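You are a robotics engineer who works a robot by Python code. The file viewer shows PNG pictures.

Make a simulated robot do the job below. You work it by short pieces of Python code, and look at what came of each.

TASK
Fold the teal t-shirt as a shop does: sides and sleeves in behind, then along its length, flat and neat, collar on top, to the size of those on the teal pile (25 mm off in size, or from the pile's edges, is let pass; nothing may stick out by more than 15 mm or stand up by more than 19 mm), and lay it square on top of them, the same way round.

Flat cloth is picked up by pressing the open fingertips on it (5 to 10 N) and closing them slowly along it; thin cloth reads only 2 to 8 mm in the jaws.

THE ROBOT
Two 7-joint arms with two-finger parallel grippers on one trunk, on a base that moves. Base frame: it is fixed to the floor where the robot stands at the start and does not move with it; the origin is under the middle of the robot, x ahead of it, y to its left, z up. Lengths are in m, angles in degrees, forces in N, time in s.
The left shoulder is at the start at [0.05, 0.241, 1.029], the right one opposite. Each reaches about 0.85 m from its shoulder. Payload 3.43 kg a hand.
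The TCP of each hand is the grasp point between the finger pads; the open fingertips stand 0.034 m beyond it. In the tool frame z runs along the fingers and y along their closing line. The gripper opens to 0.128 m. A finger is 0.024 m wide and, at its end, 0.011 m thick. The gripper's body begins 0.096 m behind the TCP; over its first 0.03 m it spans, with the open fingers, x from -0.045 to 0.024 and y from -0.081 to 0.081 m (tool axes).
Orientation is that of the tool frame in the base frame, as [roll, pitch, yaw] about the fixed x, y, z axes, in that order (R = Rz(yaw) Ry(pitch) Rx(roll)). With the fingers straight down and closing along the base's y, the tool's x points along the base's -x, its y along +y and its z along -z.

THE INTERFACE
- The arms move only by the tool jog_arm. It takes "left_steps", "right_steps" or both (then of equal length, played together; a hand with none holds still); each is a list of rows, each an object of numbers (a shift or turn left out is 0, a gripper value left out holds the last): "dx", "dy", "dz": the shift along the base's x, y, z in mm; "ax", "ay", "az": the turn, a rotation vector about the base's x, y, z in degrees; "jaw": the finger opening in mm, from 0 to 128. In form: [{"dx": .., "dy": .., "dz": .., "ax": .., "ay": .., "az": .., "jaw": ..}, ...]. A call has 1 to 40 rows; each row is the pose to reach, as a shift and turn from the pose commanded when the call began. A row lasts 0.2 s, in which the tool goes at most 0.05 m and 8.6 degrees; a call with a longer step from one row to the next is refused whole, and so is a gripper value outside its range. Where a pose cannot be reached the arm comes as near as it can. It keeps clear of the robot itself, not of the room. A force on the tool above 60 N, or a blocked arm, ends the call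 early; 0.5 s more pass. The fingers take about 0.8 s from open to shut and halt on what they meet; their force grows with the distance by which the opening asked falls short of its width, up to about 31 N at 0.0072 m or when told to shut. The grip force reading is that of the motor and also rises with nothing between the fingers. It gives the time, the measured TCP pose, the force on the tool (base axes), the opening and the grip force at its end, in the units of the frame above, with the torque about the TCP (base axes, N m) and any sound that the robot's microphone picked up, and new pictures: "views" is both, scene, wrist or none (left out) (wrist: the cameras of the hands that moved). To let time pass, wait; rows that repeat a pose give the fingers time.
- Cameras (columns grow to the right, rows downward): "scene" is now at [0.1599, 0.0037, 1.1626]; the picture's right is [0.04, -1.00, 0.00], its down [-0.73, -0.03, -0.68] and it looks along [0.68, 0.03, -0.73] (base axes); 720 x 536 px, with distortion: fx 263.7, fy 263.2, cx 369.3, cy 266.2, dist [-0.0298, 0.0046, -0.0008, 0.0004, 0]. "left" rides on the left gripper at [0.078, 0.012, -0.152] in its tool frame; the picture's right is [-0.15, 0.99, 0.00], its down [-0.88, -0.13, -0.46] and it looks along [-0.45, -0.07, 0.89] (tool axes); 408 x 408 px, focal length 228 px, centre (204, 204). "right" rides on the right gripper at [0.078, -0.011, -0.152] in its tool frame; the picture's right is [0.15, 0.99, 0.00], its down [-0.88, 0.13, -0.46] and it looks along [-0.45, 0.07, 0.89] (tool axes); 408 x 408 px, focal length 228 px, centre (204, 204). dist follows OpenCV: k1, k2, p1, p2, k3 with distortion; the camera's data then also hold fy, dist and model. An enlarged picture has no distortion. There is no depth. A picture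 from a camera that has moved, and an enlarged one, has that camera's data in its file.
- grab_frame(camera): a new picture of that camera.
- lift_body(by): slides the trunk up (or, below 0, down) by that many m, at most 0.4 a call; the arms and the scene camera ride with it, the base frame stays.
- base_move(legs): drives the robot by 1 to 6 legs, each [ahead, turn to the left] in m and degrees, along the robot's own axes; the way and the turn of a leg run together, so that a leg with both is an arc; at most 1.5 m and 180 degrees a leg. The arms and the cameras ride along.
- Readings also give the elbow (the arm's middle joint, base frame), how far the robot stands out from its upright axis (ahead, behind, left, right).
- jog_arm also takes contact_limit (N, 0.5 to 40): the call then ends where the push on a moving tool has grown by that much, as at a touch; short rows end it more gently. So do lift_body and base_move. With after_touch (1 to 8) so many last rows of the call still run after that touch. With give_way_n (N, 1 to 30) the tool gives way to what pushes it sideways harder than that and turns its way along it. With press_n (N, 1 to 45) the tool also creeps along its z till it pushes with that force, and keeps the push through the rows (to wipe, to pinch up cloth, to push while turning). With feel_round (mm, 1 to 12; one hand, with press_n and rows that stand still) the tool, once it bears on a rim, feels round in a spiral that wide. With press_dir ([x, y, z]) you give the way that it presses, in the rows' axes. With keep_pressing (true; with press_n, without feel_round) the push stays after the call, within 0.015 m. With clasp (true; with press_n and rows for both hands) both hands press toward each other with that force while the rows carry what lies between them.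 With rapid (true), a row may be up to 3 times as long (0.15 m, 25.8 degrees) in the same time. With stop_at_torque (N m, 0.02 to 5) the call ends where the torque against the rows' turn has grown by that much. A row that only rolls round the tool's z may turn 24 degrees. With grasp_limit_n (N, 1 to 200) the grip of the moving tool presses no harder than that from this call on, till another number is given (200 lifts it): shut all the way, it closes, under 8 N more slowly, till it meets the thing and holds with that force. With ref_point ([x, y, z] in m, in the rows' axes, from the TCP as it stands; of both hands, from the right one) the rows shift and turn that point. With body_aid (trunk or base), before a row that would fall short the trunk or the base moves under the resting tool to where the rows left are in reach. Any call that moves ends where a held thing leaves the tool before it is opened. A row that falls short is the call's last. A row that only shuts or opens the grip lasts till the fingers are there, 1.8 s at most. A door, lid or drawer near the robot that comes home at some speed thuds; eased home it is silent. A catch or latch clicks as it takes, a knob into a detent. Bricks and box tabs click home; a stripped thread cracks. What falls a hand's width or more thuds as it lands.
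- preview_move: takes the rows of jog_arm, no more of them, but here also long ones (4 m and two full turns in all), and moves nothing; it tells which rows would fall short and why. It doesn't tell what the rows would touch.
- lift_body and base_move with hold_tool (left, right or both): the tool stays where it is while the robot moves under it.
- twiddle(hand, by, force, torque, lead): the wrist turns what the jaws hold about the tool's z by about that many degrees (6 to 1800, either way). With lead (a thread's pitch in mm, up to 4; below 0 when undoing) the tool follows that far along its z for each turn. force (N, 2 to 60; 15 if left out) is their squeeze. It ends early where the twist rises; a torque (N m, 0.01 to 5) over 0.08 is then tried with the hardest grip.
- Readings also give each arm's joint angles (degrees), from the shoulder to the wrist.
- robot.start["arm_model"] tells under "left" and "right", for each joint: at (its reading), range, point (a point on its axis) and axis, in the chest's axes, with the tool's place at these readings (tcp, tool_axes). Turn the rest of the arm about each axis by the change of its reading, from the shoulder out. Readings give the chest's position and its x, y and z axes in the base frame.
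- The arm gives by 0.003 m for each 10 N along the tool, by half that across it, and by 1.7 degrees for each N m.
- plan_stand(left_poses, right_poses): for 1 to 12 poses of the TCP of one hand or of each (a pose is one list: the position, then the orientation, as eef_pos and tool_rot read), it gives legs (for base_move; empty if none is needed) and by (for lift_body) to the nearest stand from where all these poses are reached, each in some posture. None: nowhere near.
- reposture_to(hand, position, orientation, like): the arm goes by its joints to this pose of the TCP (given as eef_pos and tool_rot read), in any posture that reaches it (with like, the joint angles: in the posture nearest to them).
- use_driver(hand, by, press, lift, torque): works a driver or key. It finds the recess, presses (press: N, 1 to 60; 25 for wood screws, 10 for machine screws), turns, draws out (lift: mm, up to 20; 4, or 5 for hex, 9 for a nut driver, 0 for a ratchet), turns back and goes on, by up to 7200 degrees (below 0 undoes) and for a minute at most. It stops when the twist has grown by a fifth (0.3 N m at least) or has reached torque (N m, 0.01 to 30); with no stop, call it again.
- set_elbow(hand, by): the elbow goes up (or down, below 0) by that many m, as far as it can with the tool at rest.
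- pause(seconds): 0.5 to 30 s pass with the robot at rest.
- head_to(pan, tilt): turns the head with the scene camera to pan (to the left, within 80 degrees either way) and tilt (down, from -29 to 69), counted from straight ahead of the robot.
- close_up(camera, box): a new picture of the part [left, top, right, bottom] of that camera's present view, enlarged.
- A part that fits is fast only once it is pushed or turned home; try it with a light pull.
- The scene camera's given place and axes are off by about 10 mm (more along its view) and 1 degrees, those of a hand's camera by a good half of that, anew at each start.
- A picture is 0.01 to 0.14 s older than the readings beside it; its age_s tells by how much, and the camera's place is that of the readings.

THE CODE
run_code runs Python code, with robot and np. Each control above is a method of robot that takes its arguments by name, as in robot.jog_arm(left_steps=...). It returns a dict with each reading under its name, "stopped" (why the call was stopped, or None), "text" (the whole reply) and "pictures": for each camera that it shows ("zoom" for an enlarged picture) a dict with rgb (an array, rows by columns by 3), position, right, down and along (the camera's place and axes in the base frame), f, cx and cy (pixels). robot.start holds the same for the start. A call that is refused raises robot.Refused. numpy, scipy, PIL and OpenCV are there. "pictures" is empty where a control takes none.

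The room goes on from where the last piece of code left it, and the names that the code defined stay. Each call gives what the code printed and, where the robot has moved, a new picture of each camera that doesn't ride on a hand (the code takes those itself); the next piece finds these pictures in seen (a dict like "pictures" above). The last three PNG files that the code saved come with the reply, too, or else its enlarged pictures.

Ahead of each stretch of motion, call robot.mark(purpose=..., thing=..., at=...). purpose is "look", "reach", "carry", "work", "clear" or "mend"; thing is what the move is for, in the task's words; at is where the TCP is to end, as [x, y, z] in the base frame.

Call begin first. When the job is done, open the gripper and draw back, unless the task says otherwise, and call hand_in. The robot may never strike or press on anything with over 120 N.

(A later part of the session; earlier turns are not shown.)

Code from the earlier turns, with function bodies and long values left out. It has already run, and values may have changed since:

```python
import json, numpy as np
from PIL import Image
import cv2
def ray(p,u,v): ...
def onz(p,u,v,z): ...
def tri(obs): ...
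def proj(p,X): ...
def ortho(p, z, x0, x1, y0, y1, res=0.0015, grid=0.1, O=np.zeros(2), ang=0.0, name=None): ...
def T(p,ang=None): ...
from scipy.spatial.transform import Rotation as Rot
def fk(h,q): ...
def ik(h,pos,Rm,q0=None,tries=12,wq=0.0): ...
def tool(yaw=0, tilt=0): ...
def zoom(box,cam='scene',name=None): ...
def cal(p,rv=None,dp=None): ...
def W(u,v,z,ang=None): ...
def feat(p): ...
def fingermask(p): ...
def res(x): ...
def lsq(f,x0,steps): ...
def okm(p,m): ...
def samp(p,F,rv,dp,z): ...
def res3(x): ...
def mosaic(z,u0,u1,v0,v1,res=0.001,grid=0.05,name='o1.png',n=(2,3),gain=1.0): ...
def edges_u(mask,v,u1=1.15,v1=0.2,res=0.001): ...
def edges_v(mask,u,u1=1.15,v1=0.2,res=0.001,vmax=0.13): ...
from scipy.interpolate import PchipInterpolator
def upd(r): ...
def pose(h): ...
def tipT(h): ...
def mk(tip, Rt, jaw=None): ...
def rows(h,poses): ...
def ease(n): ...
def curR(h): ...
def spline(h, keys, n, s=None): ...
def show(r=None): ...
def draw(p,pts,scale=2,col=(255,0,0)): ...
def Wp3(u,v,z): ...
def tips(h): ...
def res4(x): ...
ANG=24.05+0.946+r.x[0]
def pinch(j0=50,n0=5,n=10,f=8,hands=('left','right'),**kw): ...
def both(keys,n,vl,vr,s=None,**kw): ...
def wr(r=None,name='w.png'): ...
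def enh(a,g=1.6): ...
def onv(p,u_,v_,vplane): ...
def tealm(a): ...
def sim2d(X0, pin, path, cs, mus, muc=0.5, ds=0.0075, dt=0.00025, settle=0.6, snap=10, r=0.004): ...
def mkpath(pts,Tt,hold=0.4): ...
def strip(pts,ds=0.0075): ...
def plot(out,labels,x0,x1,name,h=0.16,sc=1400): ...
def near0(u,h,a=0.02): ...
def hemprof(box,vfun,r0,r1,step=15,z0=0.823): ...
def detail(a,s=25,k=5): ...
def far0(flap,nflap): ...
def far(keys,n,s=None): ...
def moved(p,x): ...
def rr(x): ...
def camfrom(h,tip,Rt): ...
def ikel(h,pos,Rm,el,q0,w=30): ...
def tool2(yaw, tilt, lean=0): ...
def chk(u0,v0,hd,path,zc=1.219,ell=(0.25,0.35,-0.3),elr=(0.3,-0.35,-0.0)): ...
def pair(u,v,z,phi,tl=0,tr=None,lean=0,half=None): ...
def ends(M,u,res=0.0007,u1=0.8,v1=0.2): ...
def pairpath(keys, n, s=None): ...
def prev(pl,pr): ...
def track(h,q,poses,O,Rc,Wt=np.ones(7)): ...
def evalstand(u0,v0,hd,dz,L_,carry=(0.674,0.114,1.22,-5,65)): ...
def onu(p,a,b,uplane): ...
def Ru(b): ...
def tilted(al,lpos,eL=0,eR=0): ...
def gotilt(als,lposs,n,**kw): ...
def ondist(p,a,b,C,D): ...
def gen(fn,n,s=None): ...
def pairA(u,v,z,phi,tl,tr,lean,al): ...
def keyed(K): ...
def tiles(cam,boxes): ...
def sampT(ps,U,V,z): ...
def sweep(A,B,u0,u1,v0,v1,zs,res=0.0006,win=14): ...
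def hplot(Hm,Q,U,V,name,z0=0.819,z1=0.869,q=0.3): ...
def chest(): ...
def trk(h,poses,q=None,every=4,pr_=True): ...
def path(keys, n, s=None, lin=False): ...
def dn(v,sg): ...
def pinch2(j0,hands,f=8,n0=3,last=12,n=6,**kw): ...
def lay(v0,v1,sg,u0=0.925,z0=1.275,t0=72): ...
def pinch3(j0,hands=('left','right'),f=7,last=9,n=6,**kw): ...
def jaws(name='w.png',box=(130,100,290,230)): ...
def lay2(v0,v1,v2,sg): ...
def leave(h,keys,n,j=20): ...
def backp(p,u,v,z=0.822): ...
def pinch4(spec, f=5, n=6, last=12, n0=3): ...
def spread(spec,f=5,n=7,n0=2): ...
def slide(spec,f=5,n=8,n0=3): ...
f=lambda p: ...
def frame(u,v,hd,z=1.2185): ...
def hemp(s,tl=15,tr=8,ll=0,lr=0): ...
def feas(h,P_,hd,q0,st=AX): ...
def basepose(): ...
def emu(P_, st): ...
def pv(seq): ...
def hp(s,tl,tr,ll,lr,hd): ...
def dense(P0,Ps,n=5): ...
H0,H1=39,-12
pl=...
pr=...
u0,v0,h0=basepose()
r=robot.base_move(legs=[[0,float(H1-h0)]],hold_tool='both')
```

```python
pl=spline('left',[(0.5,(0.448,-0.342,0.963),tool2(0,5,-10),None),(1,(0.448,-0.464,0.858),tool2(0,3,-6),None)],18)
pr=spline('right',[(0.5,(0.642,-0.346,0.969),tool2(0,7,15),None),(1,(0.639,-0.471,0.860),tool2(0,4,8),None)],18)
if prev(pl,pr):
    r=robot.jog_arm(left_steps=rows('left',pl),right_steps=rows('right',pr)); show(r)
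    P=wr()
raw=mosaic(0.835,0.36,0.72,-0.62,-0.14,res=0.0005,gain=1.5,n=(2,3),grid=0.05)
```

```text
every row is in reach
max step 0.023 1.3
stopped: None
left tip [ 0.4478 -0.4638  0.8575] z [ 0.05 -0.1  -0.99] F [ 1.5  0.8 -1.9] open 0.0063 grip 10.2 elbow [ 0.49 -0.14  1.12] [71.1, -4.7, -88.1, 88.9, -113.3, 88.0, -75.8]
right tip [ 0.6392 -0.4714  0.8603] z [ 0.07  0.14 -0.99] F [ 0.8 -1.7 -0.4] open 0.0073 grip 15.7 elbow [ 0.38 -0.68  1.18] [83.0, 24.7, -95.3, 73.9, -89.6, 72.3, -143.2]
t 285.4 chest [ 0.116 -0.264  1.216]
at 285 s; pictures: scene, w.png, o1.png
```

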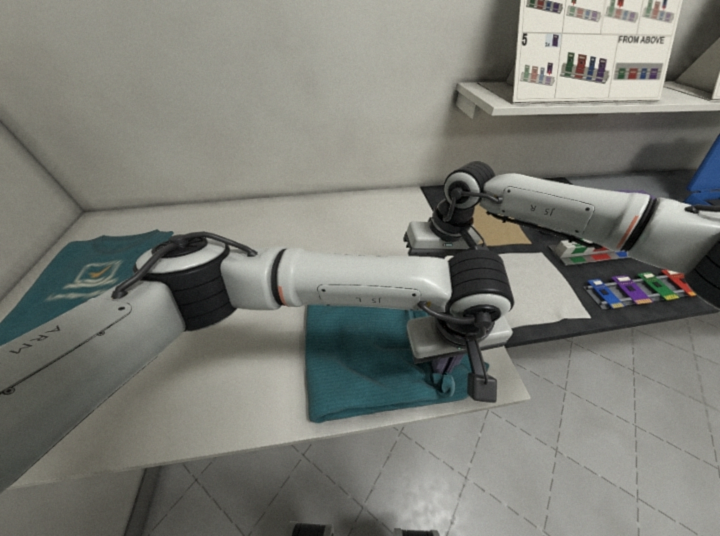

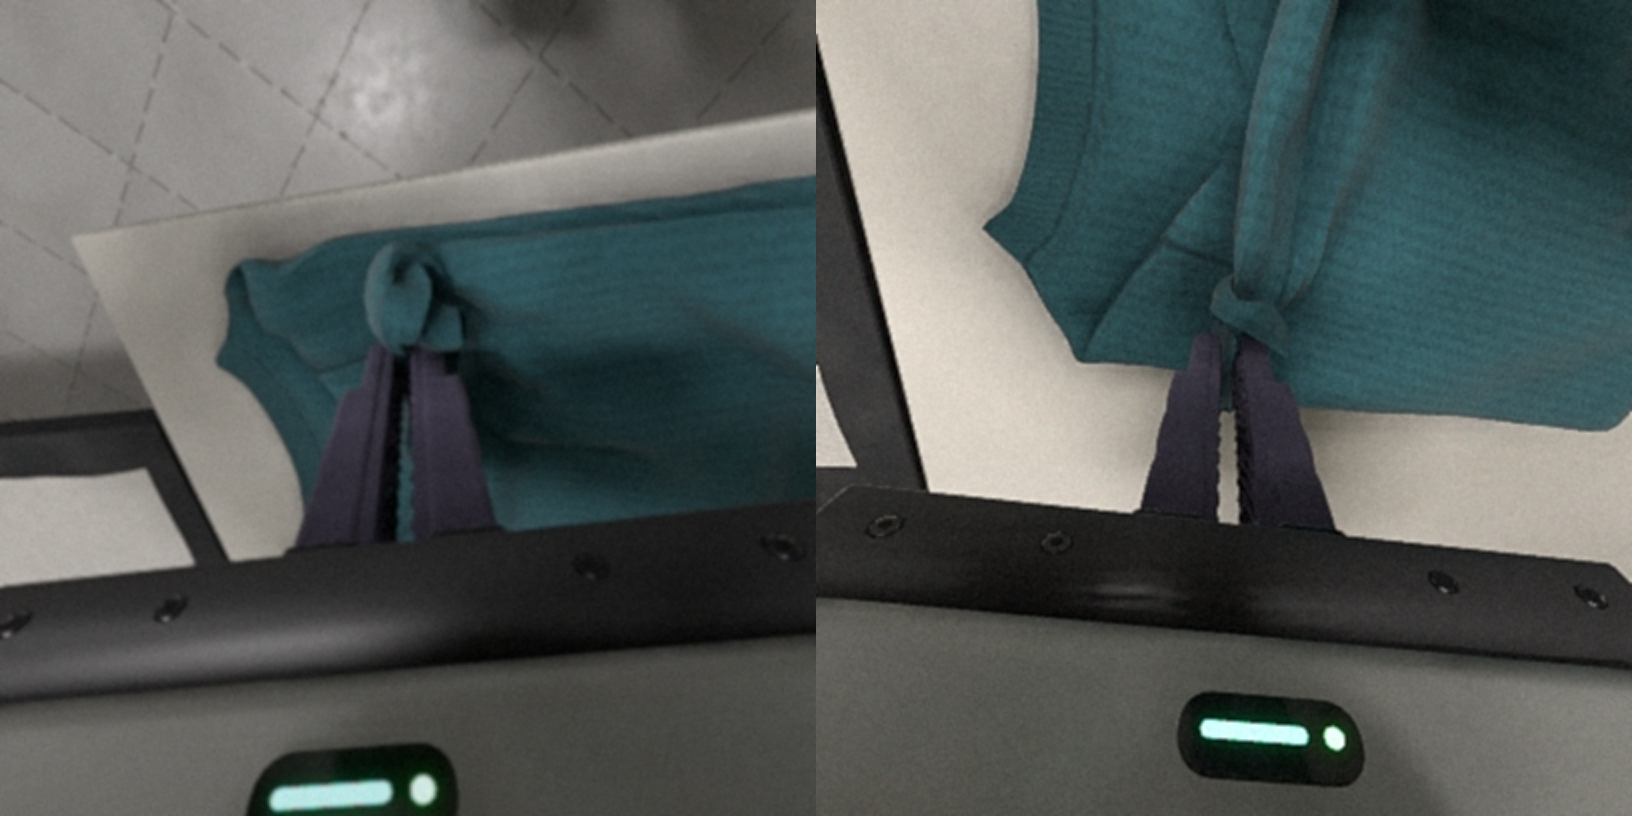

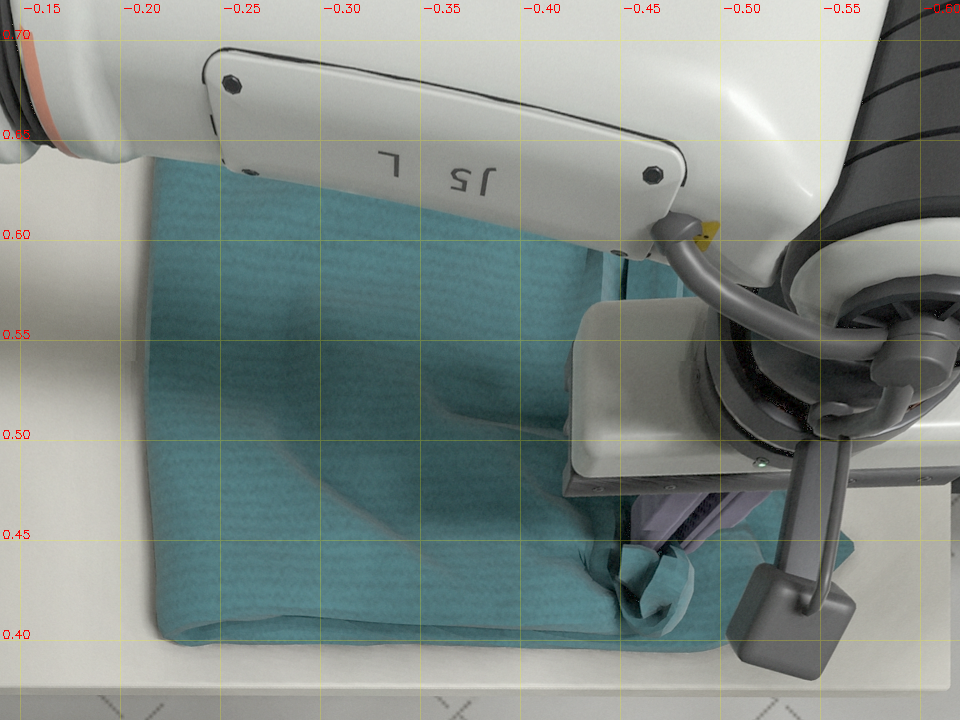

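```python
pl=spline('left',[(0.5,(0.447,-0.474,0.866),tool2(0,3,-7),None),(1,(0.446,-0.488,0.849),tool2(0,3,-9),None)],6)
pr=spline('right',[(0.5,(0.639,-0.482,0.868),tool2(0,4,6),None),(1,(0.638,-0.495,0.849),tool2(0,4,2),None)],6)
pl+=[(pl[-1][0],pl[-1][1],j) for j in (20,40)]; pr+=[(pr[-1][0],pr[-1][1],j) for j in (20,40)]
if prev(pl,pr):
    r=robot.jog_arm(left_steps=rows('left',pl),right_steps=rows('right',pr)); show(r)
jaws(box=(110,70,300,220))
raw=mosaic(0.835,0.36,0.72,-0.62,-0.14,res=0.0005,gain=1.5,n=(2,3),grid=0.05)
```

```text
every row is in reach
max step 0.009 1.6
stopped: None
left tip [ 0.4464 -0.4882  0.8497] z [ 0.05 -0.15 -0.99] F [ 0.1  1.3 -1. ] open 0.0403 grip 0.0 elbow [ 0.48 -0.15  1.11] [70.1, -6.8, -88.6, 85.6, -114.9, 84.3, -76.9]
right tip [ 0.6375 -0.4944  0.8489] z [ 0.07  0.04 -1.  ] F [-0.2  0.2 -1.5] open 0.0403 grip 0.1 elbow [ 0.38 -0.67  1.18] [83.8, 24.0, -98.3, 74.2, -93.7, 73.6, -140.6]
t 292.3 chest [ 0.116 -0.264  1.216]
at 292 s; pictures: scene, w.png, o1.png
```

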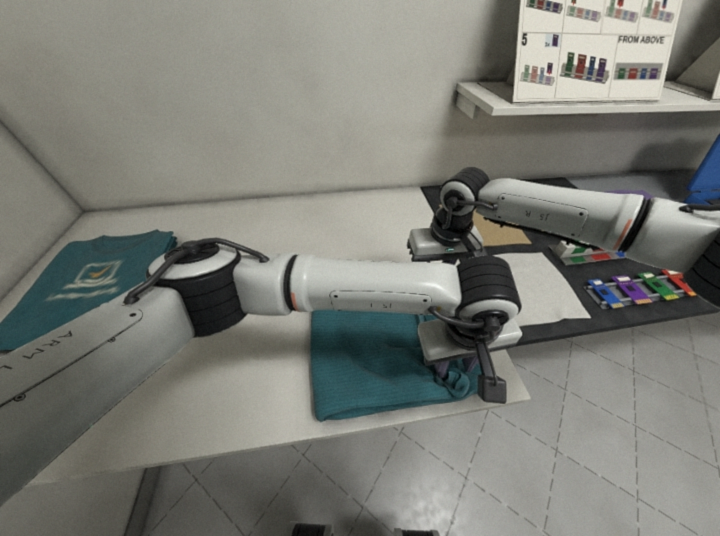

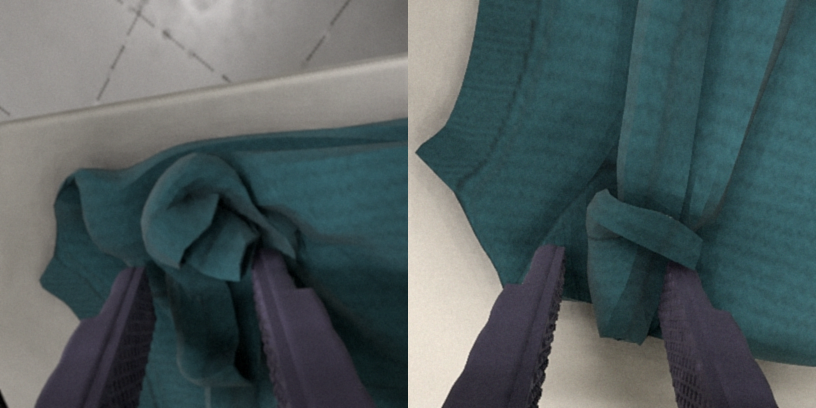

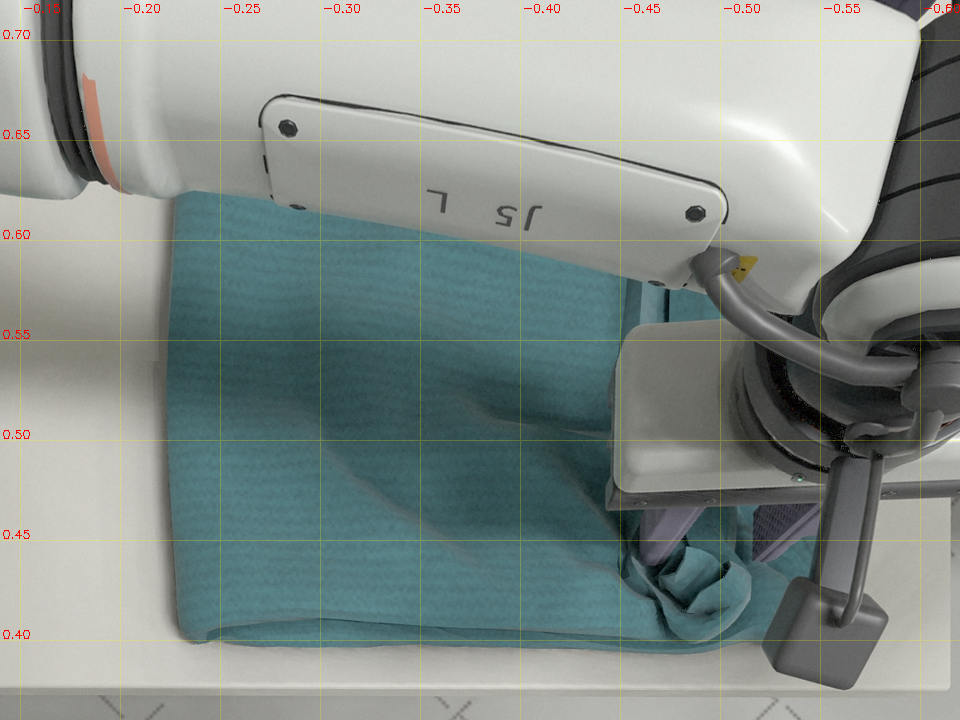

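```python
show()
G=lambda im,g=1.5:np.clip(255*(im/255.)**(1/g),0,255).astype(np.uint8)
def big(p,h=720,g=1.5): return cv2.resize(G(p['rgb'],g),None,fx=h/p['rgb'].shape[0],fy=h/p['rgb'].shape[0],interpolation=cv2.INTER_CUBIC)
zl=zoom([130,90,290,250],cam='left'); zr=zoom([110,0,350,240],cam='right')
Image.fromarray(np.hstack([big(zl),big(zr)])).save('w.png')
z1=cal(zoom([410,345,490,405])); Image.fromarray(G(z1['rgb'])).save('z1.png')
```

```text
left tip [ 0.4464 -0.4882  0.8497] z [ 0.05 -0.15 -0.99] F [ 0.1  1.3 -1. ] open 0.0403 grip 0.0 elbow [ 0.48 -0.15  1.11] [70.1, -6.8, -88.6, 85.6, -114.9, 84.3, -76.9]
right tip [ 0.6375 -0.4944  0.8489] z [ 0.07  0.04 -1.  ] F [-0.2  0.2 -1.5] open 0.0403 grip 0.1 elbow [ 0.38 -0.67  1.18] [83.8, 24.0, -98.3, 74.2, -93.7, 73.6, -140.6]
t 292.3 chest [ 0.116 -0.264  1.216]
at 292 s; pictures: w.png, z1.png
```

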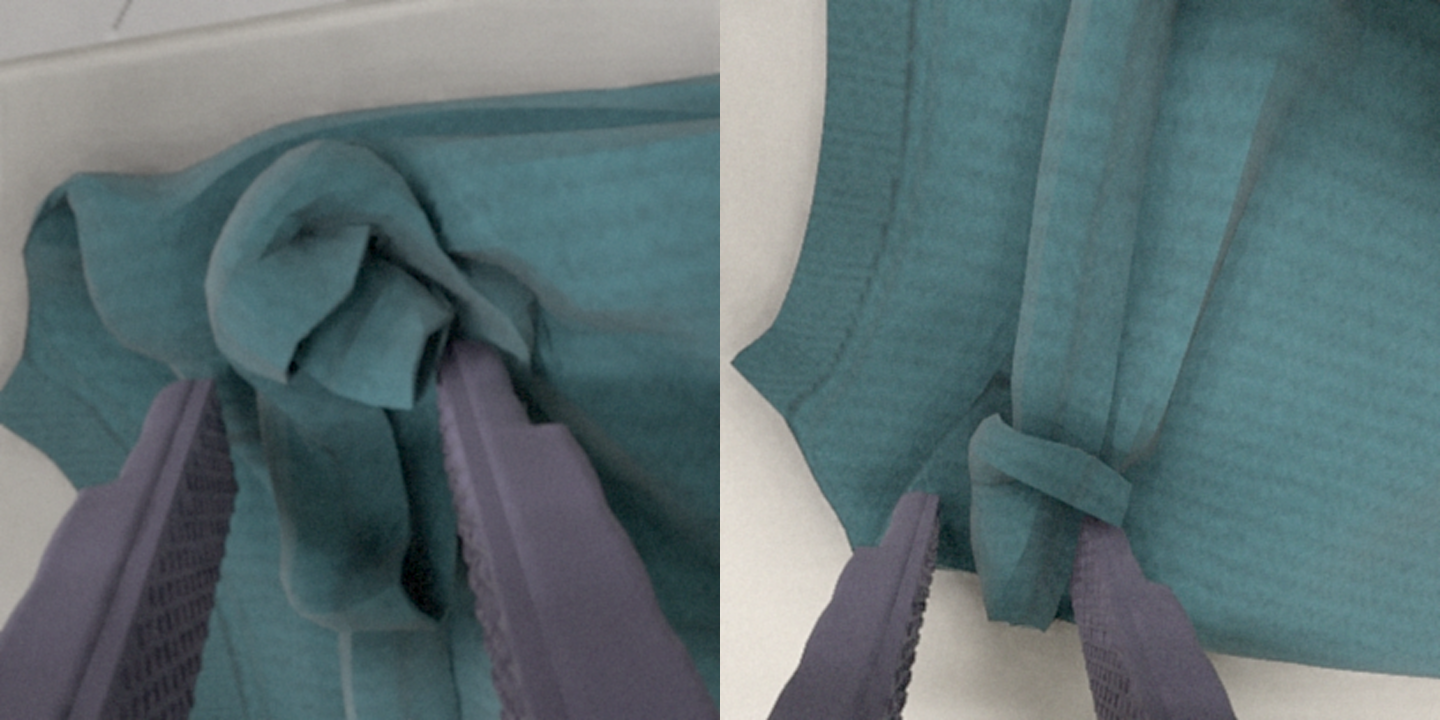

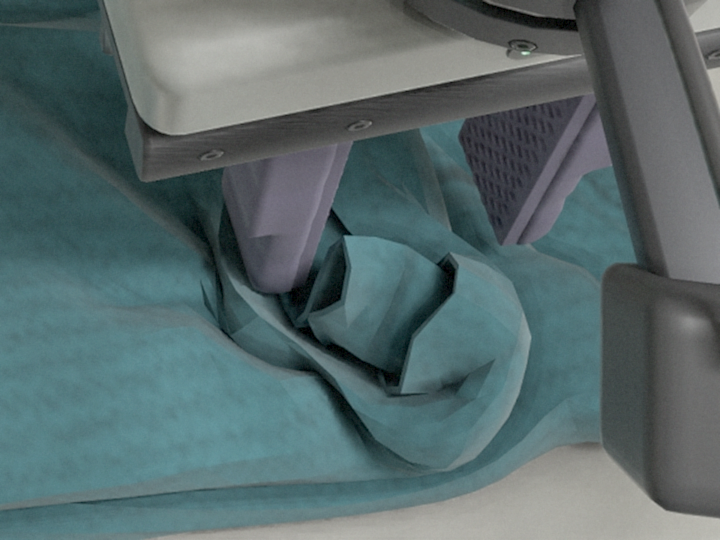

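```python
def TL(lean,t=0): return tool2(90,t,lean)
def TR(lean,t=0): return tool2(-90,t,lean)
aL=spline('left',[(0.25,(0.447,-0.478,0.892),tool2(10,3,-10),48),(0.8,(0.452,-0.41,0.885),tool2(82,0,-16),50),(1,(0.452,-0.408,0.853),TL(-17),50)],20)
aR=spline('right',[(0.25,(0.638,-0.486,0.892),tool2(-10,3,4),50),(0.8,(0.626,-0.41,0.885),tool2(-82,0,14),56),(1,(0.624,-0.408,0.850),TR(15),56)],20)
bL=path([(0,(0.452,-0.408,0.853),TL(-17),50),(0.15,(0.452,-0.435,0.848),TL(-17),50),(0.8,(0.452,-0.54,0.843),TL(-20),50),(1,(0.452,-0.56,0.885),TL(-22),50)],16)
bR=path([(0,(0.624,-0.408,0.850),TR(15),56),(0.15,(0.624,-0.435,0.845),TR(15),56),(0.8,(0.624,-0.545,0.840),TR(12),56),(1,(0.624,-0.565,0.885),TR(10),56)],16)
pl=aL+bL; pr=aR+bR
trk('left',pl,every=6); trk('right',pr,every=6)
ok=prev(pl,pr)
```

```text
left [  72.   -4.  -84.   92. -113.   89.  -64.] [ 0.49 -0.14  1.12] 0.0
  left [  63.    8.  -76.  104. -117.   92.  -20.] [ 0.49 -0.07  1.08] 0.0
  left [  56.   13.  -73.  109. -123.   90.    5.] [ 0.47 -0.04  1.05] 0.0
  left [  55.    7.  -75.  101. -126.   87.    6.] [ 0.47 -0.07  1.04] 0.0
  left [  56.   -5.  -76.   86. -127.   83.    4.] [ 0.46 -0.13  1.05] 0.0
  left [  60.  -11.  -73.   81. -126.   83.    4.] [ 0.46 -0.17  1.07] 0.0
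  left [  60.  -11.  -73.   81. -126.   83.    4.] [ 0.46 -0.17  1.07] 0.0
  right [  87.   24.  -96.   74.  -89.   78. -131.] [ 0.38 -0.68  1.2 ] 0.0
  right [ 85.  20. -94.  71. -84.  77. -83.] [ 0.39 -0.65  1.19] 0.0
  right [ 82.  20. -94.  72. -83.  72. -54.] [ 0.39 -0.66  1.17] 0.0
  right [ 80.  24. -94.  71. -83.  71. -57.] [ 0.38 -0.67  1.16] 0.0
  right [ 80.  31. -95.  69. -83.  72. -65.] [ 0.36 -0.7   1.17] 0.0
  right [ 85.  34. -94.  71. -82.  78. -67.] [ 0.35 -0.72  1.19] 0.0
  right [ 85.  34. -94.  71. -82.  78. -67.] [ 0.35 -0.72  1.19] 0.0
every row is in reach
max step 0.015 8.3
at 292 s; pictures: scene
```

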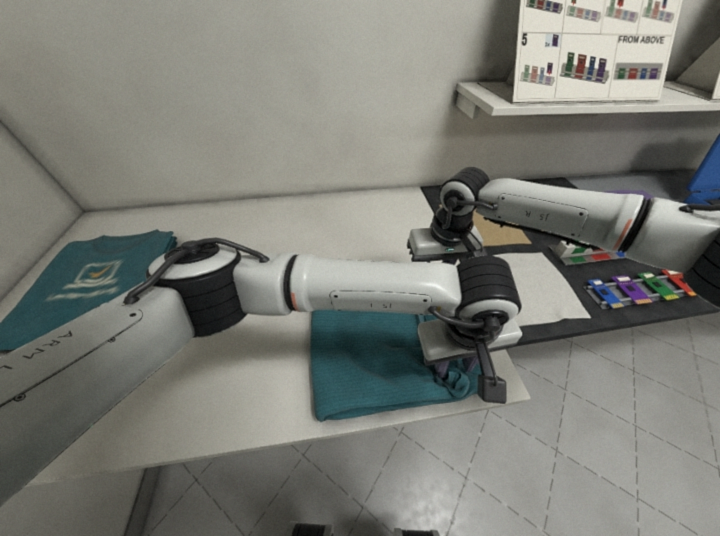

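```python
robot.mark(purpose='work',thing='teal t-shirt, hem',at=[float(x) for x in bL[-1][0]])
r=robot.jog_arm(left_steps=rows('left',aL),right_steps=rows('right',aR)); show(r)
P=wr()
z1=cal(zoom([360,300,520,420])); Image.fromarray(G(z1['rgb'])).save('z1.png')
```

```text
stopped: None
left tip [ 0.4519 -0.4075  0.8528] z [ 0.   -0.29 -0.96] F [ 2.3  0.2 -0.6] open 0.0493 grip 0.0 elbow [ 0.47 -0.04  1.04] [53.4, 12.9, -73.2, 108.0, -124.7, 89.5, 6.1]
right tip [ 0.6242 -0.4082  0.8497] z [-0.01  0.26 -0.97] F [4.5 7.3 0.1] open 0.0563 grip 0.0 elbow [ 0.39 -0.65  1.17] [80.8, 19.7, -94.8, 70.7, -83.4, 70.6, -52.6]
t 296.9 chest [ 0.116 -0.264  1.216]
at 297 s; pictures: scene, w.png, z1.png
```

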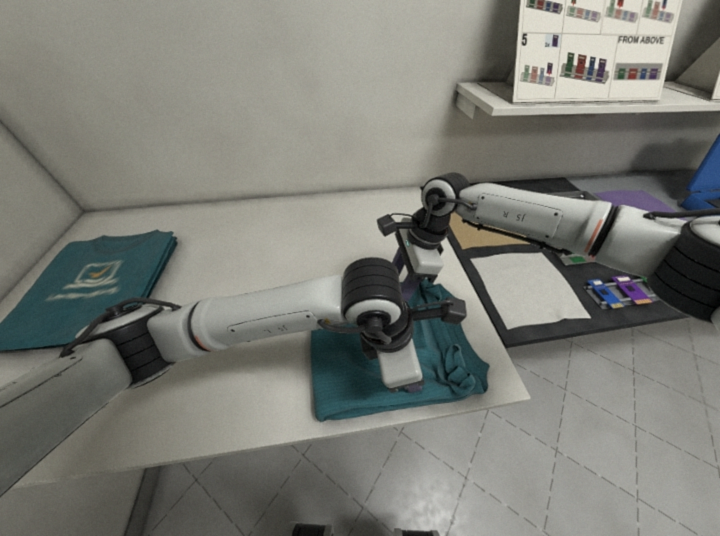

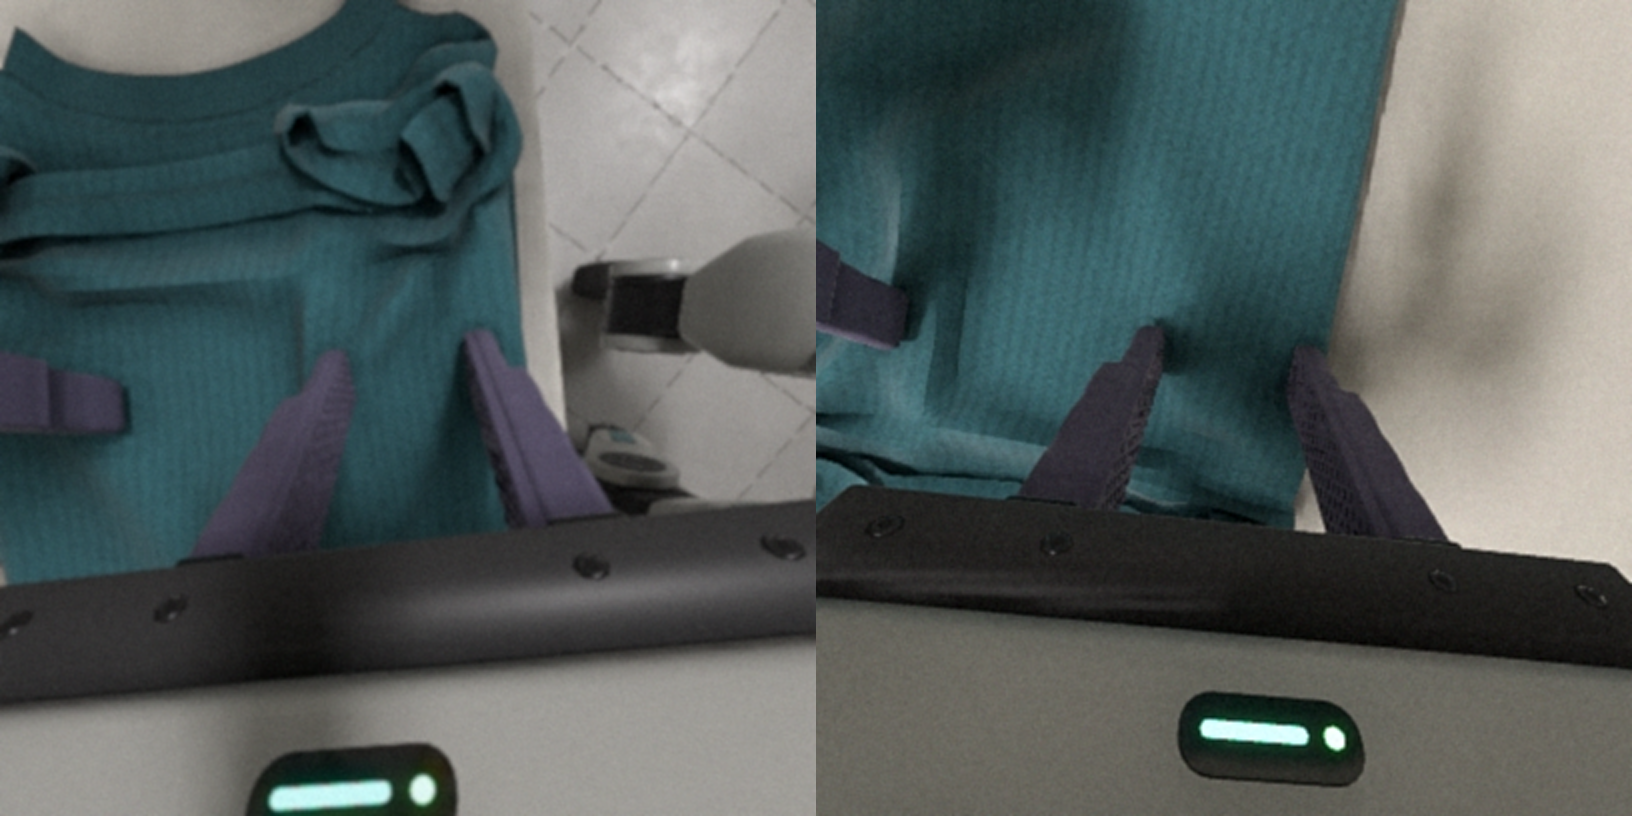

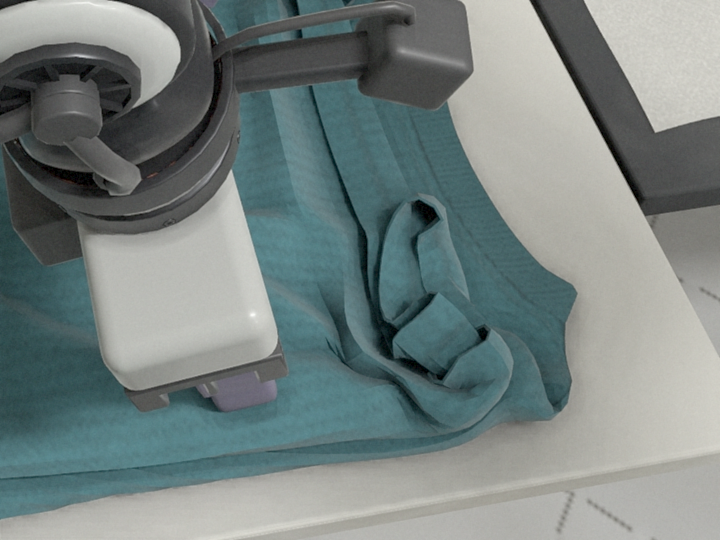

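```python
bL=path([(0,tipT('left'),TL(-17),50),(0.15,(0.452,-0.435,0.847),TL(-17),50),(0.8,(0.452,-0.545,0.842),TL(-20),50),(1,(0.452,-0.565,0.89),TL(-22),50)],18)
bR=path([(0,tipT('right'),TR(15),56),(0.15,(0.623,-0.435,0.843),TR(15),56),(0.8,(0.623,-0.55,0.838),TR(12),56),(1,(0.623,-0.57,0.89),TR(10),56)],18)
if prev(bL,bR):
    r=robot.jog_arm(left_steps=rows('left',bL),right_steps=rows('right',bR)); show(r)
P=wr()
z1=cal(zoom([400,300,540,420])); Image.fromarray(G(z1['rgb'])).save('z1.png')
```

```text
every row is in reach
max step 0.016 0.5
stopped: None
left tip [ 0.4524 -0.5653  0.8899] z [ 0.   -0.37 -0.93] F [ 3.4  0.4 -1.5] open 0.0493 grip 0.0 elbow [ 0.45 -0.17  1.07] [59.8, -12.2, -72.1, 79.4, -126.3, 83.9, 3.3]
right tip [ 0.6228 -0.5709  0.8904] z [ 0.01  0.17 -0.98] F [5.  6.  0.8] open 0.0563 grip 0.0 elbow [ 0.34 -0.72  1.2 ] [86.2, 35.4, -94.7, 71.3, -81.6, 78.1, -67.0]
t 300.9 chest [ 0.116 -0.264  1.216]
at 301 s; pictures: scene, w.png, z1.png
```

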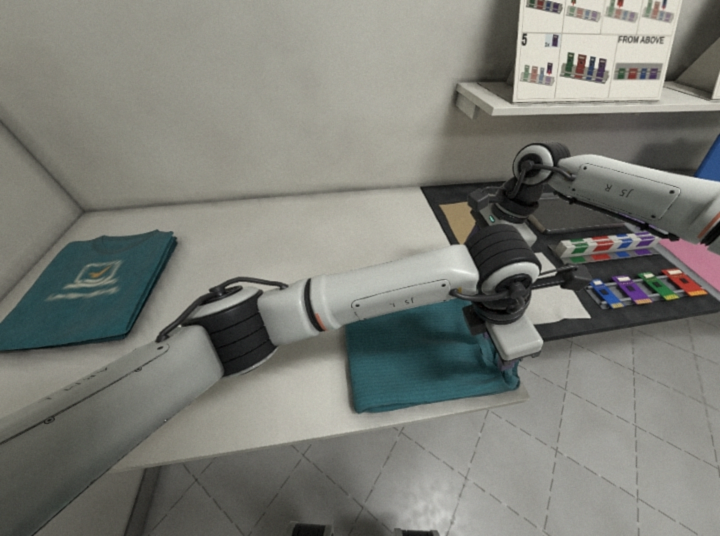

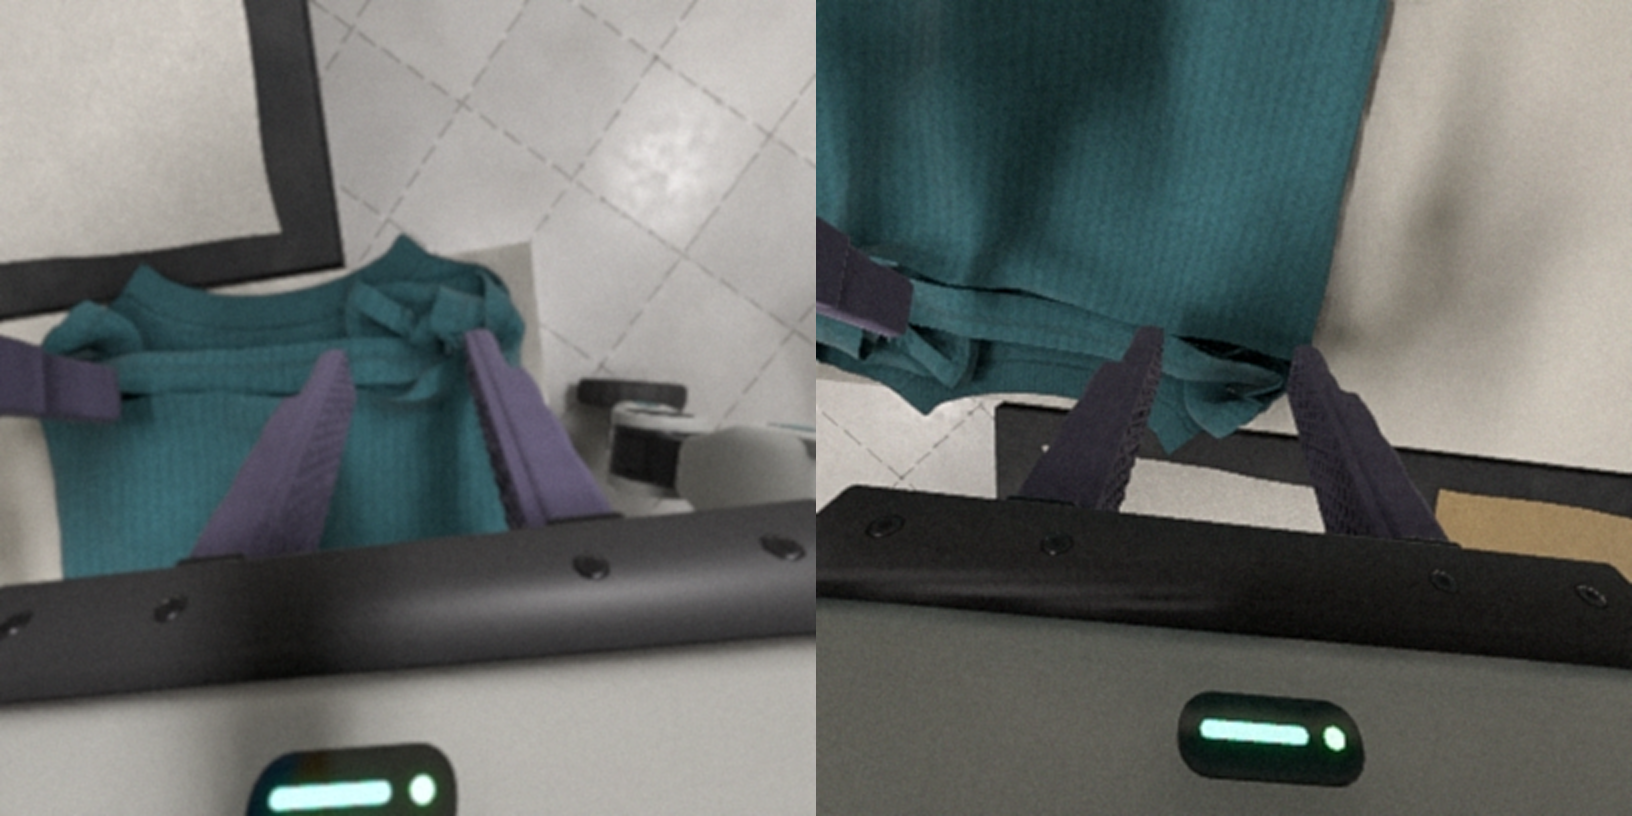

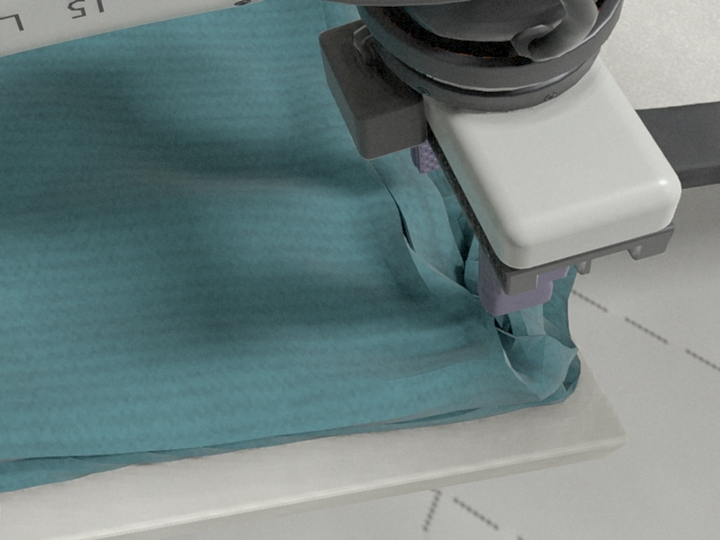

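```python
zl=zoom([10,100,280,230],cam='left'); zr=zoom([0,110,270,240],cam='right')
zl1=zoom([10,110,120,220],cam='left'); zl2=zoom([160,110,275,225],cam='left'); zr1=zoom([140,135,255,235],cam='right'); zr2=zoom([0,115,110,225],cam='right')
Image.fromarray(np.vstack([np.hstack([big(zl1,600),big(zl2,600)]),np.hstack([big(zr2,600),big(zr1,600)])])).save('w.png')
a=ortho(P['left'],0.835,0.36,0.72,-0.68,-0.40,res=0.0005,grid=0.05,ang=ANG); b=ortho(P['right'],0.835,0.36,0.72,-0.68,-0.40,res=0.0005,grid=0.05,ang=ANG)
Image.fromarray(G(np.hstack([a,b]),1.3)).save('o2.png')
raw=mosaic(0.835,0.36,0.72,-0.66,-0.18,res=0.0005,gain=1.5,n=(2,3),grid=0.05)
```

```text
at 301 s; pictures: w.png, o2.png, o1.png
```

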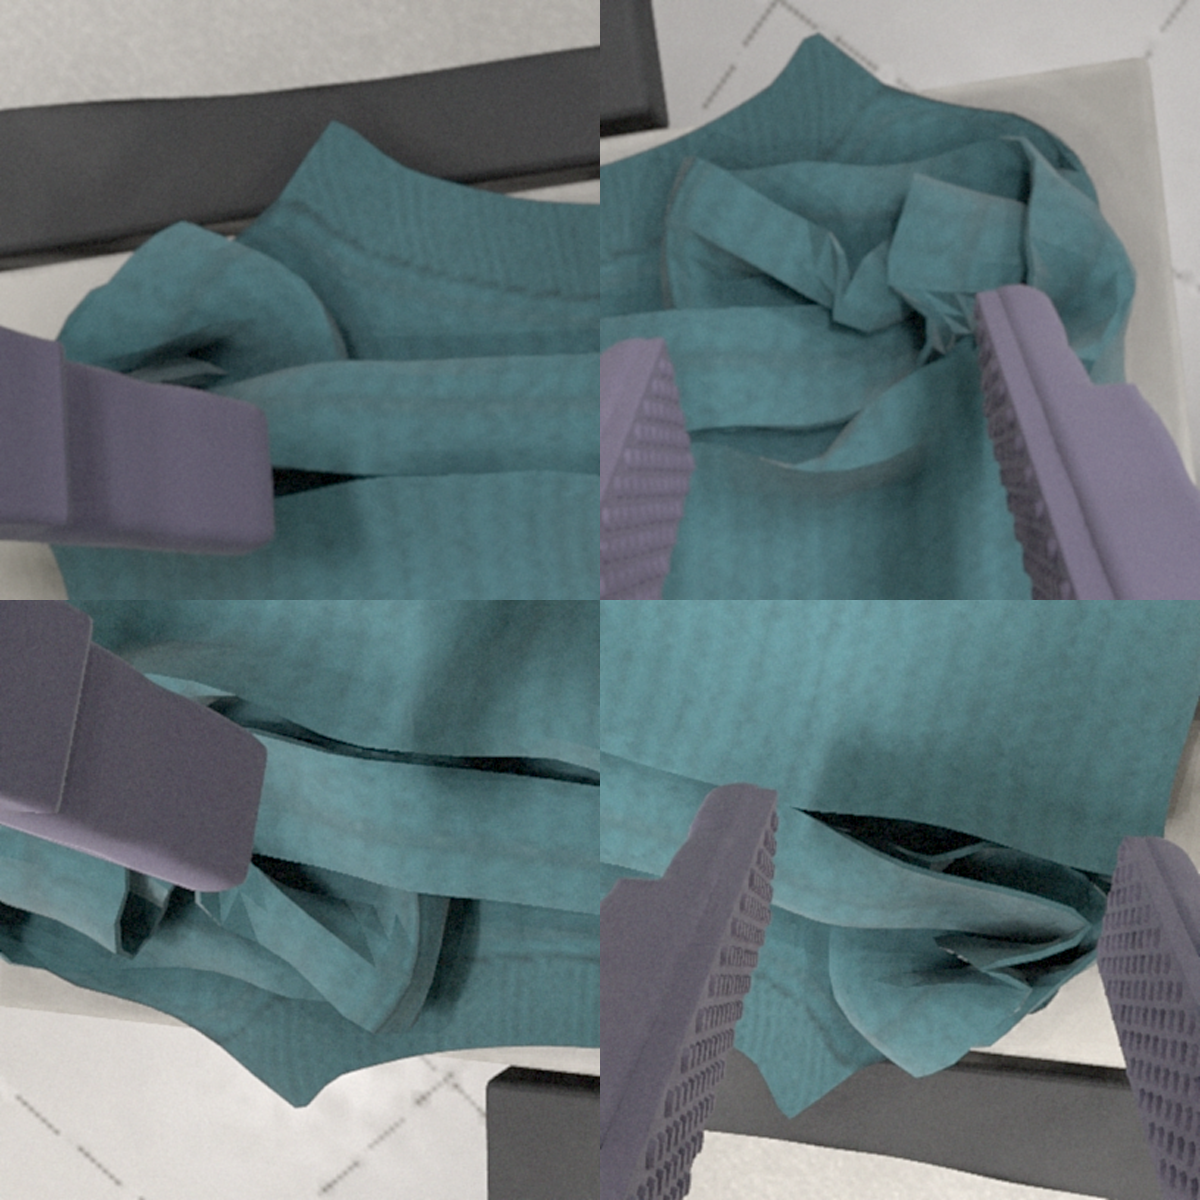

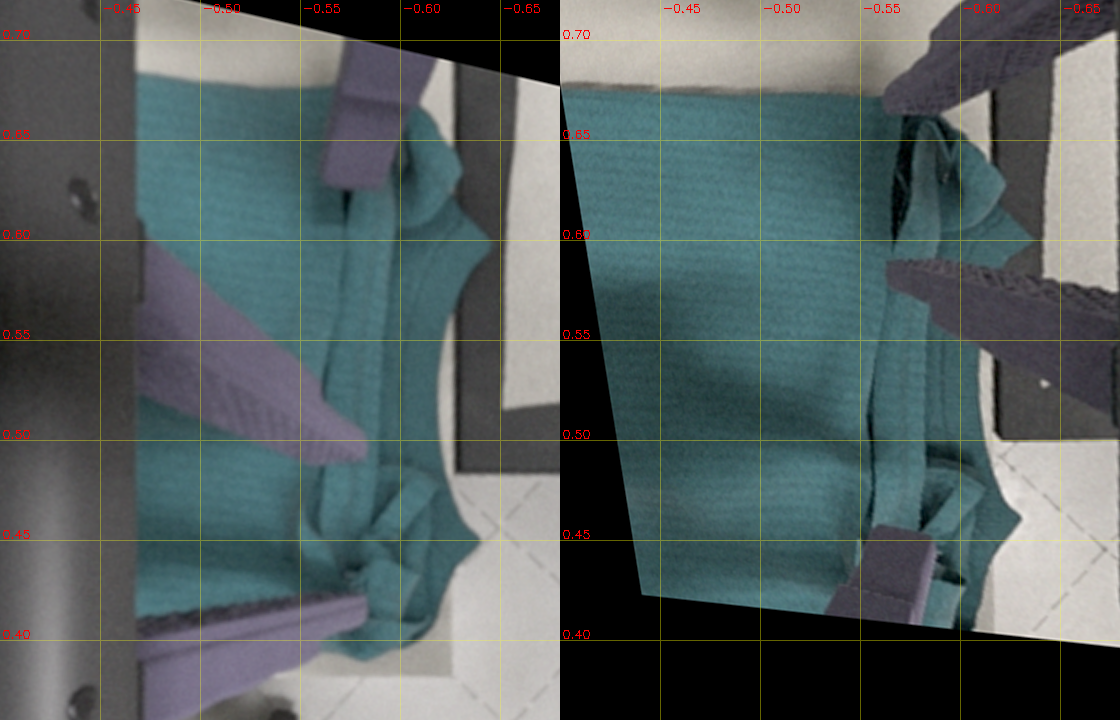

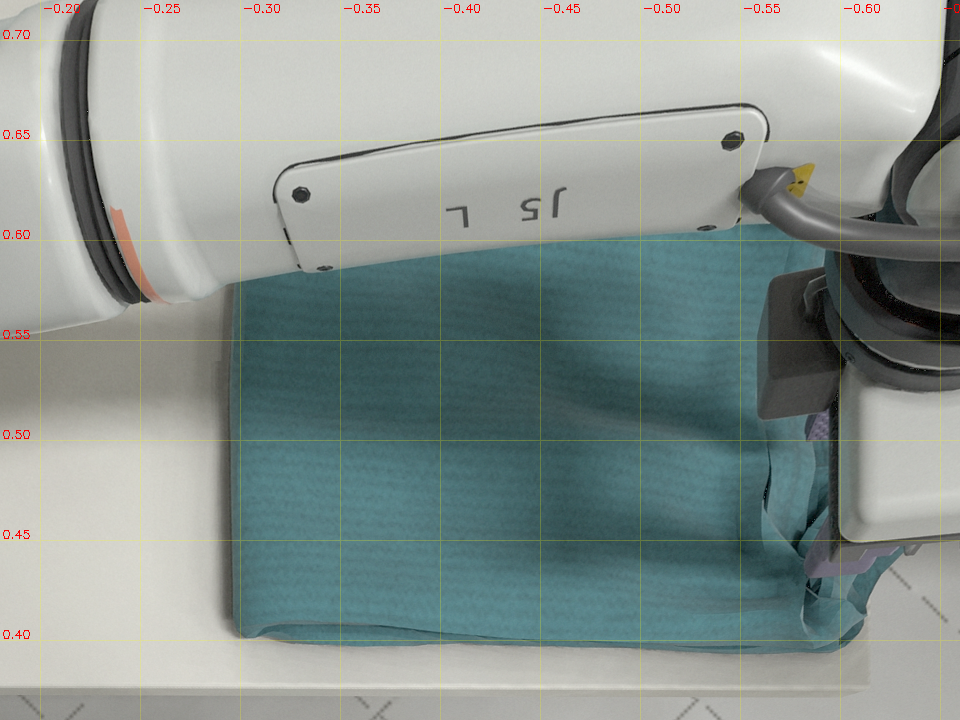

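```python
s=cal(robot.grab_frame(camera='scene')['pictures']['scene'])
for nm,a,b in [('black corner',(343,267),(996-816,404)),('collar near',(403,234),(929-816,415)),('collar far',(144,264),(1170-816,453)),('far curl',(90,301),(1219-816,438)),('near flap corner',(352,282),(958-816,388)),('white corner',(279,233),(1060-816,452))]:
    X,e=tri([(P['left'],a[0]/2-.25,a[1]/2-.25),(P['right'],b[0]/2-.25,b[1]/2-.25)]); print(nm,T(X).round(3),e)
```

```text
black corner [ 0.488 -0.631  0.807] [0.0024, 0.0024]
collar near [ 0.449 -0.644  0.811] [0.003, 0.003]
collar far [ 0.602 -0.645  0.824] [0.004, 0.004]
far curl [ 0.63  -0.626  0.837] [0.0037, 0.0037]
near flap corner [ 0.48  -0.615  0.835] [0.0031, 0.0031]
white corner [ 0.527 -0.661  0.8  ] [0.0011, 0.0011]
at 301 s; pictures: none, as the robot has not moved
```

```python
show()
def RU(a): return Rot.from_euler('x',a,degrees=True).as_matrix()
def pp(cu,cv,phi,z,lL,lR,half=0.097,j=None):
    d=half*np.array([np.cos(np.radians(phi)),-np.sin(np.radians(phi)),0]); c=np.array([cu,cv,z])
    return mk(c-d,RU(lL)@tool(90-phi,0),j),mk(c+d,RU(lR)@tool(-90-phi,0),j)
def ppath(K,n,j=None,half=0.097):
    K=np.array(K,float); pc=PchipInterpolator(K[:,0],K[:,1:]); o=[pp(*pc(t),j=j,half=half) for t in ease(n)]
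    return [a for a,b in o],[b for a,b in o]
aL=spline('left',[(0.7,(0.441,-0.463,0.875),RU(-9)@tool(90,0),0),(1,(0.4405,-0.46,0.832),RU(-8)@tool(90,0),0)],9)
aR=spline('right',[(0.7,(0.634,-0.463,0.875),RU(7)@tool(-90,0),0),(1,(0.6345,-0.46,0.830),RU(6)@tool(-90,0),0)],9)
bL,bR=ppath([(0,0.5375,-0.46,0,0.83,-8,6),(0.2,0.552,-0.42,12,0.83,-7,6),(0.5,0.575,-0.35,43,0.83,-6,5),(0.8,0.565,-0.29,75,0.83,-5,5),(1,0.55,-0.27,90,0.83,-4,4)],22)
cL,cR=ppath([(0,0.55,-0.27,90,0.83,-4,4),(1,0.423,-0.27,90,0.83,-4,4)],8)
trk('left',aL+bL+cL,every=8); trk('right',aR+bR+cR,every=8)
ok=prev(aL+bL+cL,aR+bR+cR)
```

```text
left tip [ 0.4524 -0.5653  0.8899] z [ 0.   -0.37 -0.93] F [ 3.4  0.4 -1.5] open 0.0493 grip 0.0 elbow [ 0.45 -0.17  1.07] [59.8, -12.2, -72.1, 79.4, -126.3, 83.9, 3.3]
right tip [ 0.6228 -0.5709  0.8904] z [ 0.01  0.17 -0.98] F [5.  6.  0.8] open 0.0563 grip 0.0 elbow [ 0.34 -0.72  1.2 ] [86.2, 35.4, -94.7, 71.3, -81.6, 78.1, -67.0]
t 300.9 chest [ 0.116 -0.264  1.216]
  left [  58.   -3.  -77.   91. -124.   95.    7.] [ 0.46 -0.13  1.05] 0.0
  left [  58.   13.  -79.  103. -120.   93.  -13.] [ 0.48 -0.04  1.06] 0.0
  left [  63.   42.  -81.  113. -111.   84.  -76.] [0.47 0.11 1.11] 0.0
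  left [  65.   48.  -82.  114. -109.   83. -103.] [0.46 0.13 1.12] 0.0
  left [  60.   50.  -87.  136. -118.   86.  -83.] [0.44 0.15 1.11] 0.0
  right [ 83.  19. -98.  68. -87.  74. -54.] [ 0.39 -0.65  1.18] 0.0
  right [ 82.  13. -99.  60. -87.  73. -36.] [ 0.4  -0.62  1.17] 0.0
  right [  83.   14. -101.   74.  -90.   72.   26.] [ 0.4  -0.62  1.17] 0.0
  right [  84.   17. -103.   91.  -95.   71.   64.] [ 0.4  -0.64  1.18] 0.0
  right [  84.   23. -107.  118. -104.   71.   85.] [ 0.38 -0.67  1.18] 0.0
every row is in reach
max step 0.025 6.3
at 301 s; pictures: scene
```

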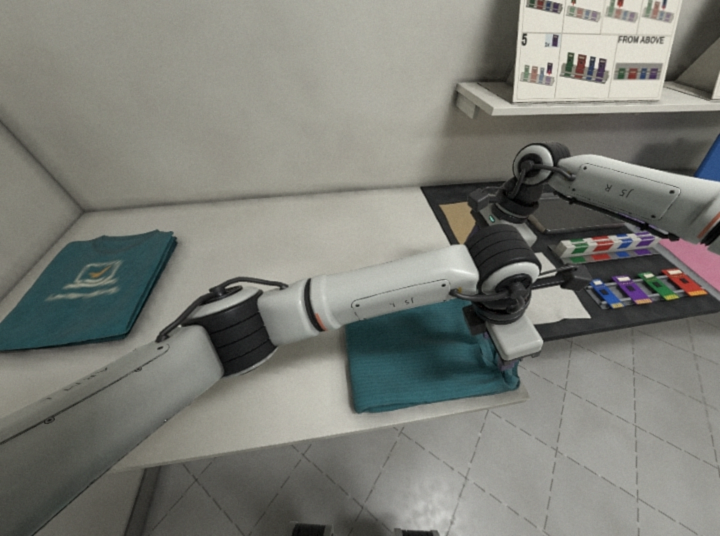

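```python
robot.mark(purpose='mend',thing='teal t-shirt',at=[float(x) for x in bL[-1][0]])
r=robot.jog_arm(left_steps=rows('left',aL),right_steps=rows('right',aR)); show(r)
def pressdrag(pl,pr,f=5,n0=2):
    kw={}
    for h,p in (('left',pl),('right',pr)):
        z=tipT(h)[2]; q=[(a+np.array([0,0,z-(a+0.034*b[:,2])[2]]),b,None) for a,b,c in p]
        kw[h+'_steps']=[dict(dx=0.)]*n0+rows(h,q)
    r=robot.jog_arm(**kw,press_n=f,press_dir=[0,0,-1]); show(r); return r
r=pressdrag(bL[:10],bR[:10],f=5,n0=3)
P=wr()
```

```text
stopped: None
left tip [ 0.4398 -0.4599  0.8324] z [ 0.   -0.14 -0.99] F [ 2.7 -0.5  2.2] open 0.0 grip 22.0 elbow [ 0.46 -0.13  1.05] [56.7, -3.2, -78.0, 89.9, -125.3, 93.6, 7.4]
right tip [ 0.6348 -0.4588  0.8307] z [-0.    0.1  -0.99] F [4.2 5.3 2.5] open 0.0 grip 23.1 elbow [ 0.39 -0.65  1.17] [82.3, 18.4, -99.6, 66.3, -86.8, 72.6, -54.1]
t 303.2 chest [ 0.116 -0.264  1.216]
stopped: None
left tip [ 0.4956 -0.3056  0.8295] z [ 0.   -0.11 -0.99] F [ 0.3 -2.6  5.3] open 0.0 grip 22.2 elbow [0.49 0.02 1.08] [61.3, 25.4, -80.3, 108.8, -115.6, 88.7, -35.3]
right tip [ 0.6514 -0.4214  0.8293] z [ 0.01  0.09 -1.  ] F [7.4 7.4 5.3] open 0.0 grip 23.3 elbow [ 0.41 -0.61  1.17] [82.0, 10.7, -99.8, 59.3, -87.0, 72.9, -16.5]
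t 306.3 chest [ 0.116 -0.264  1.215]
at 306 s; pictures: scene, w.png
```

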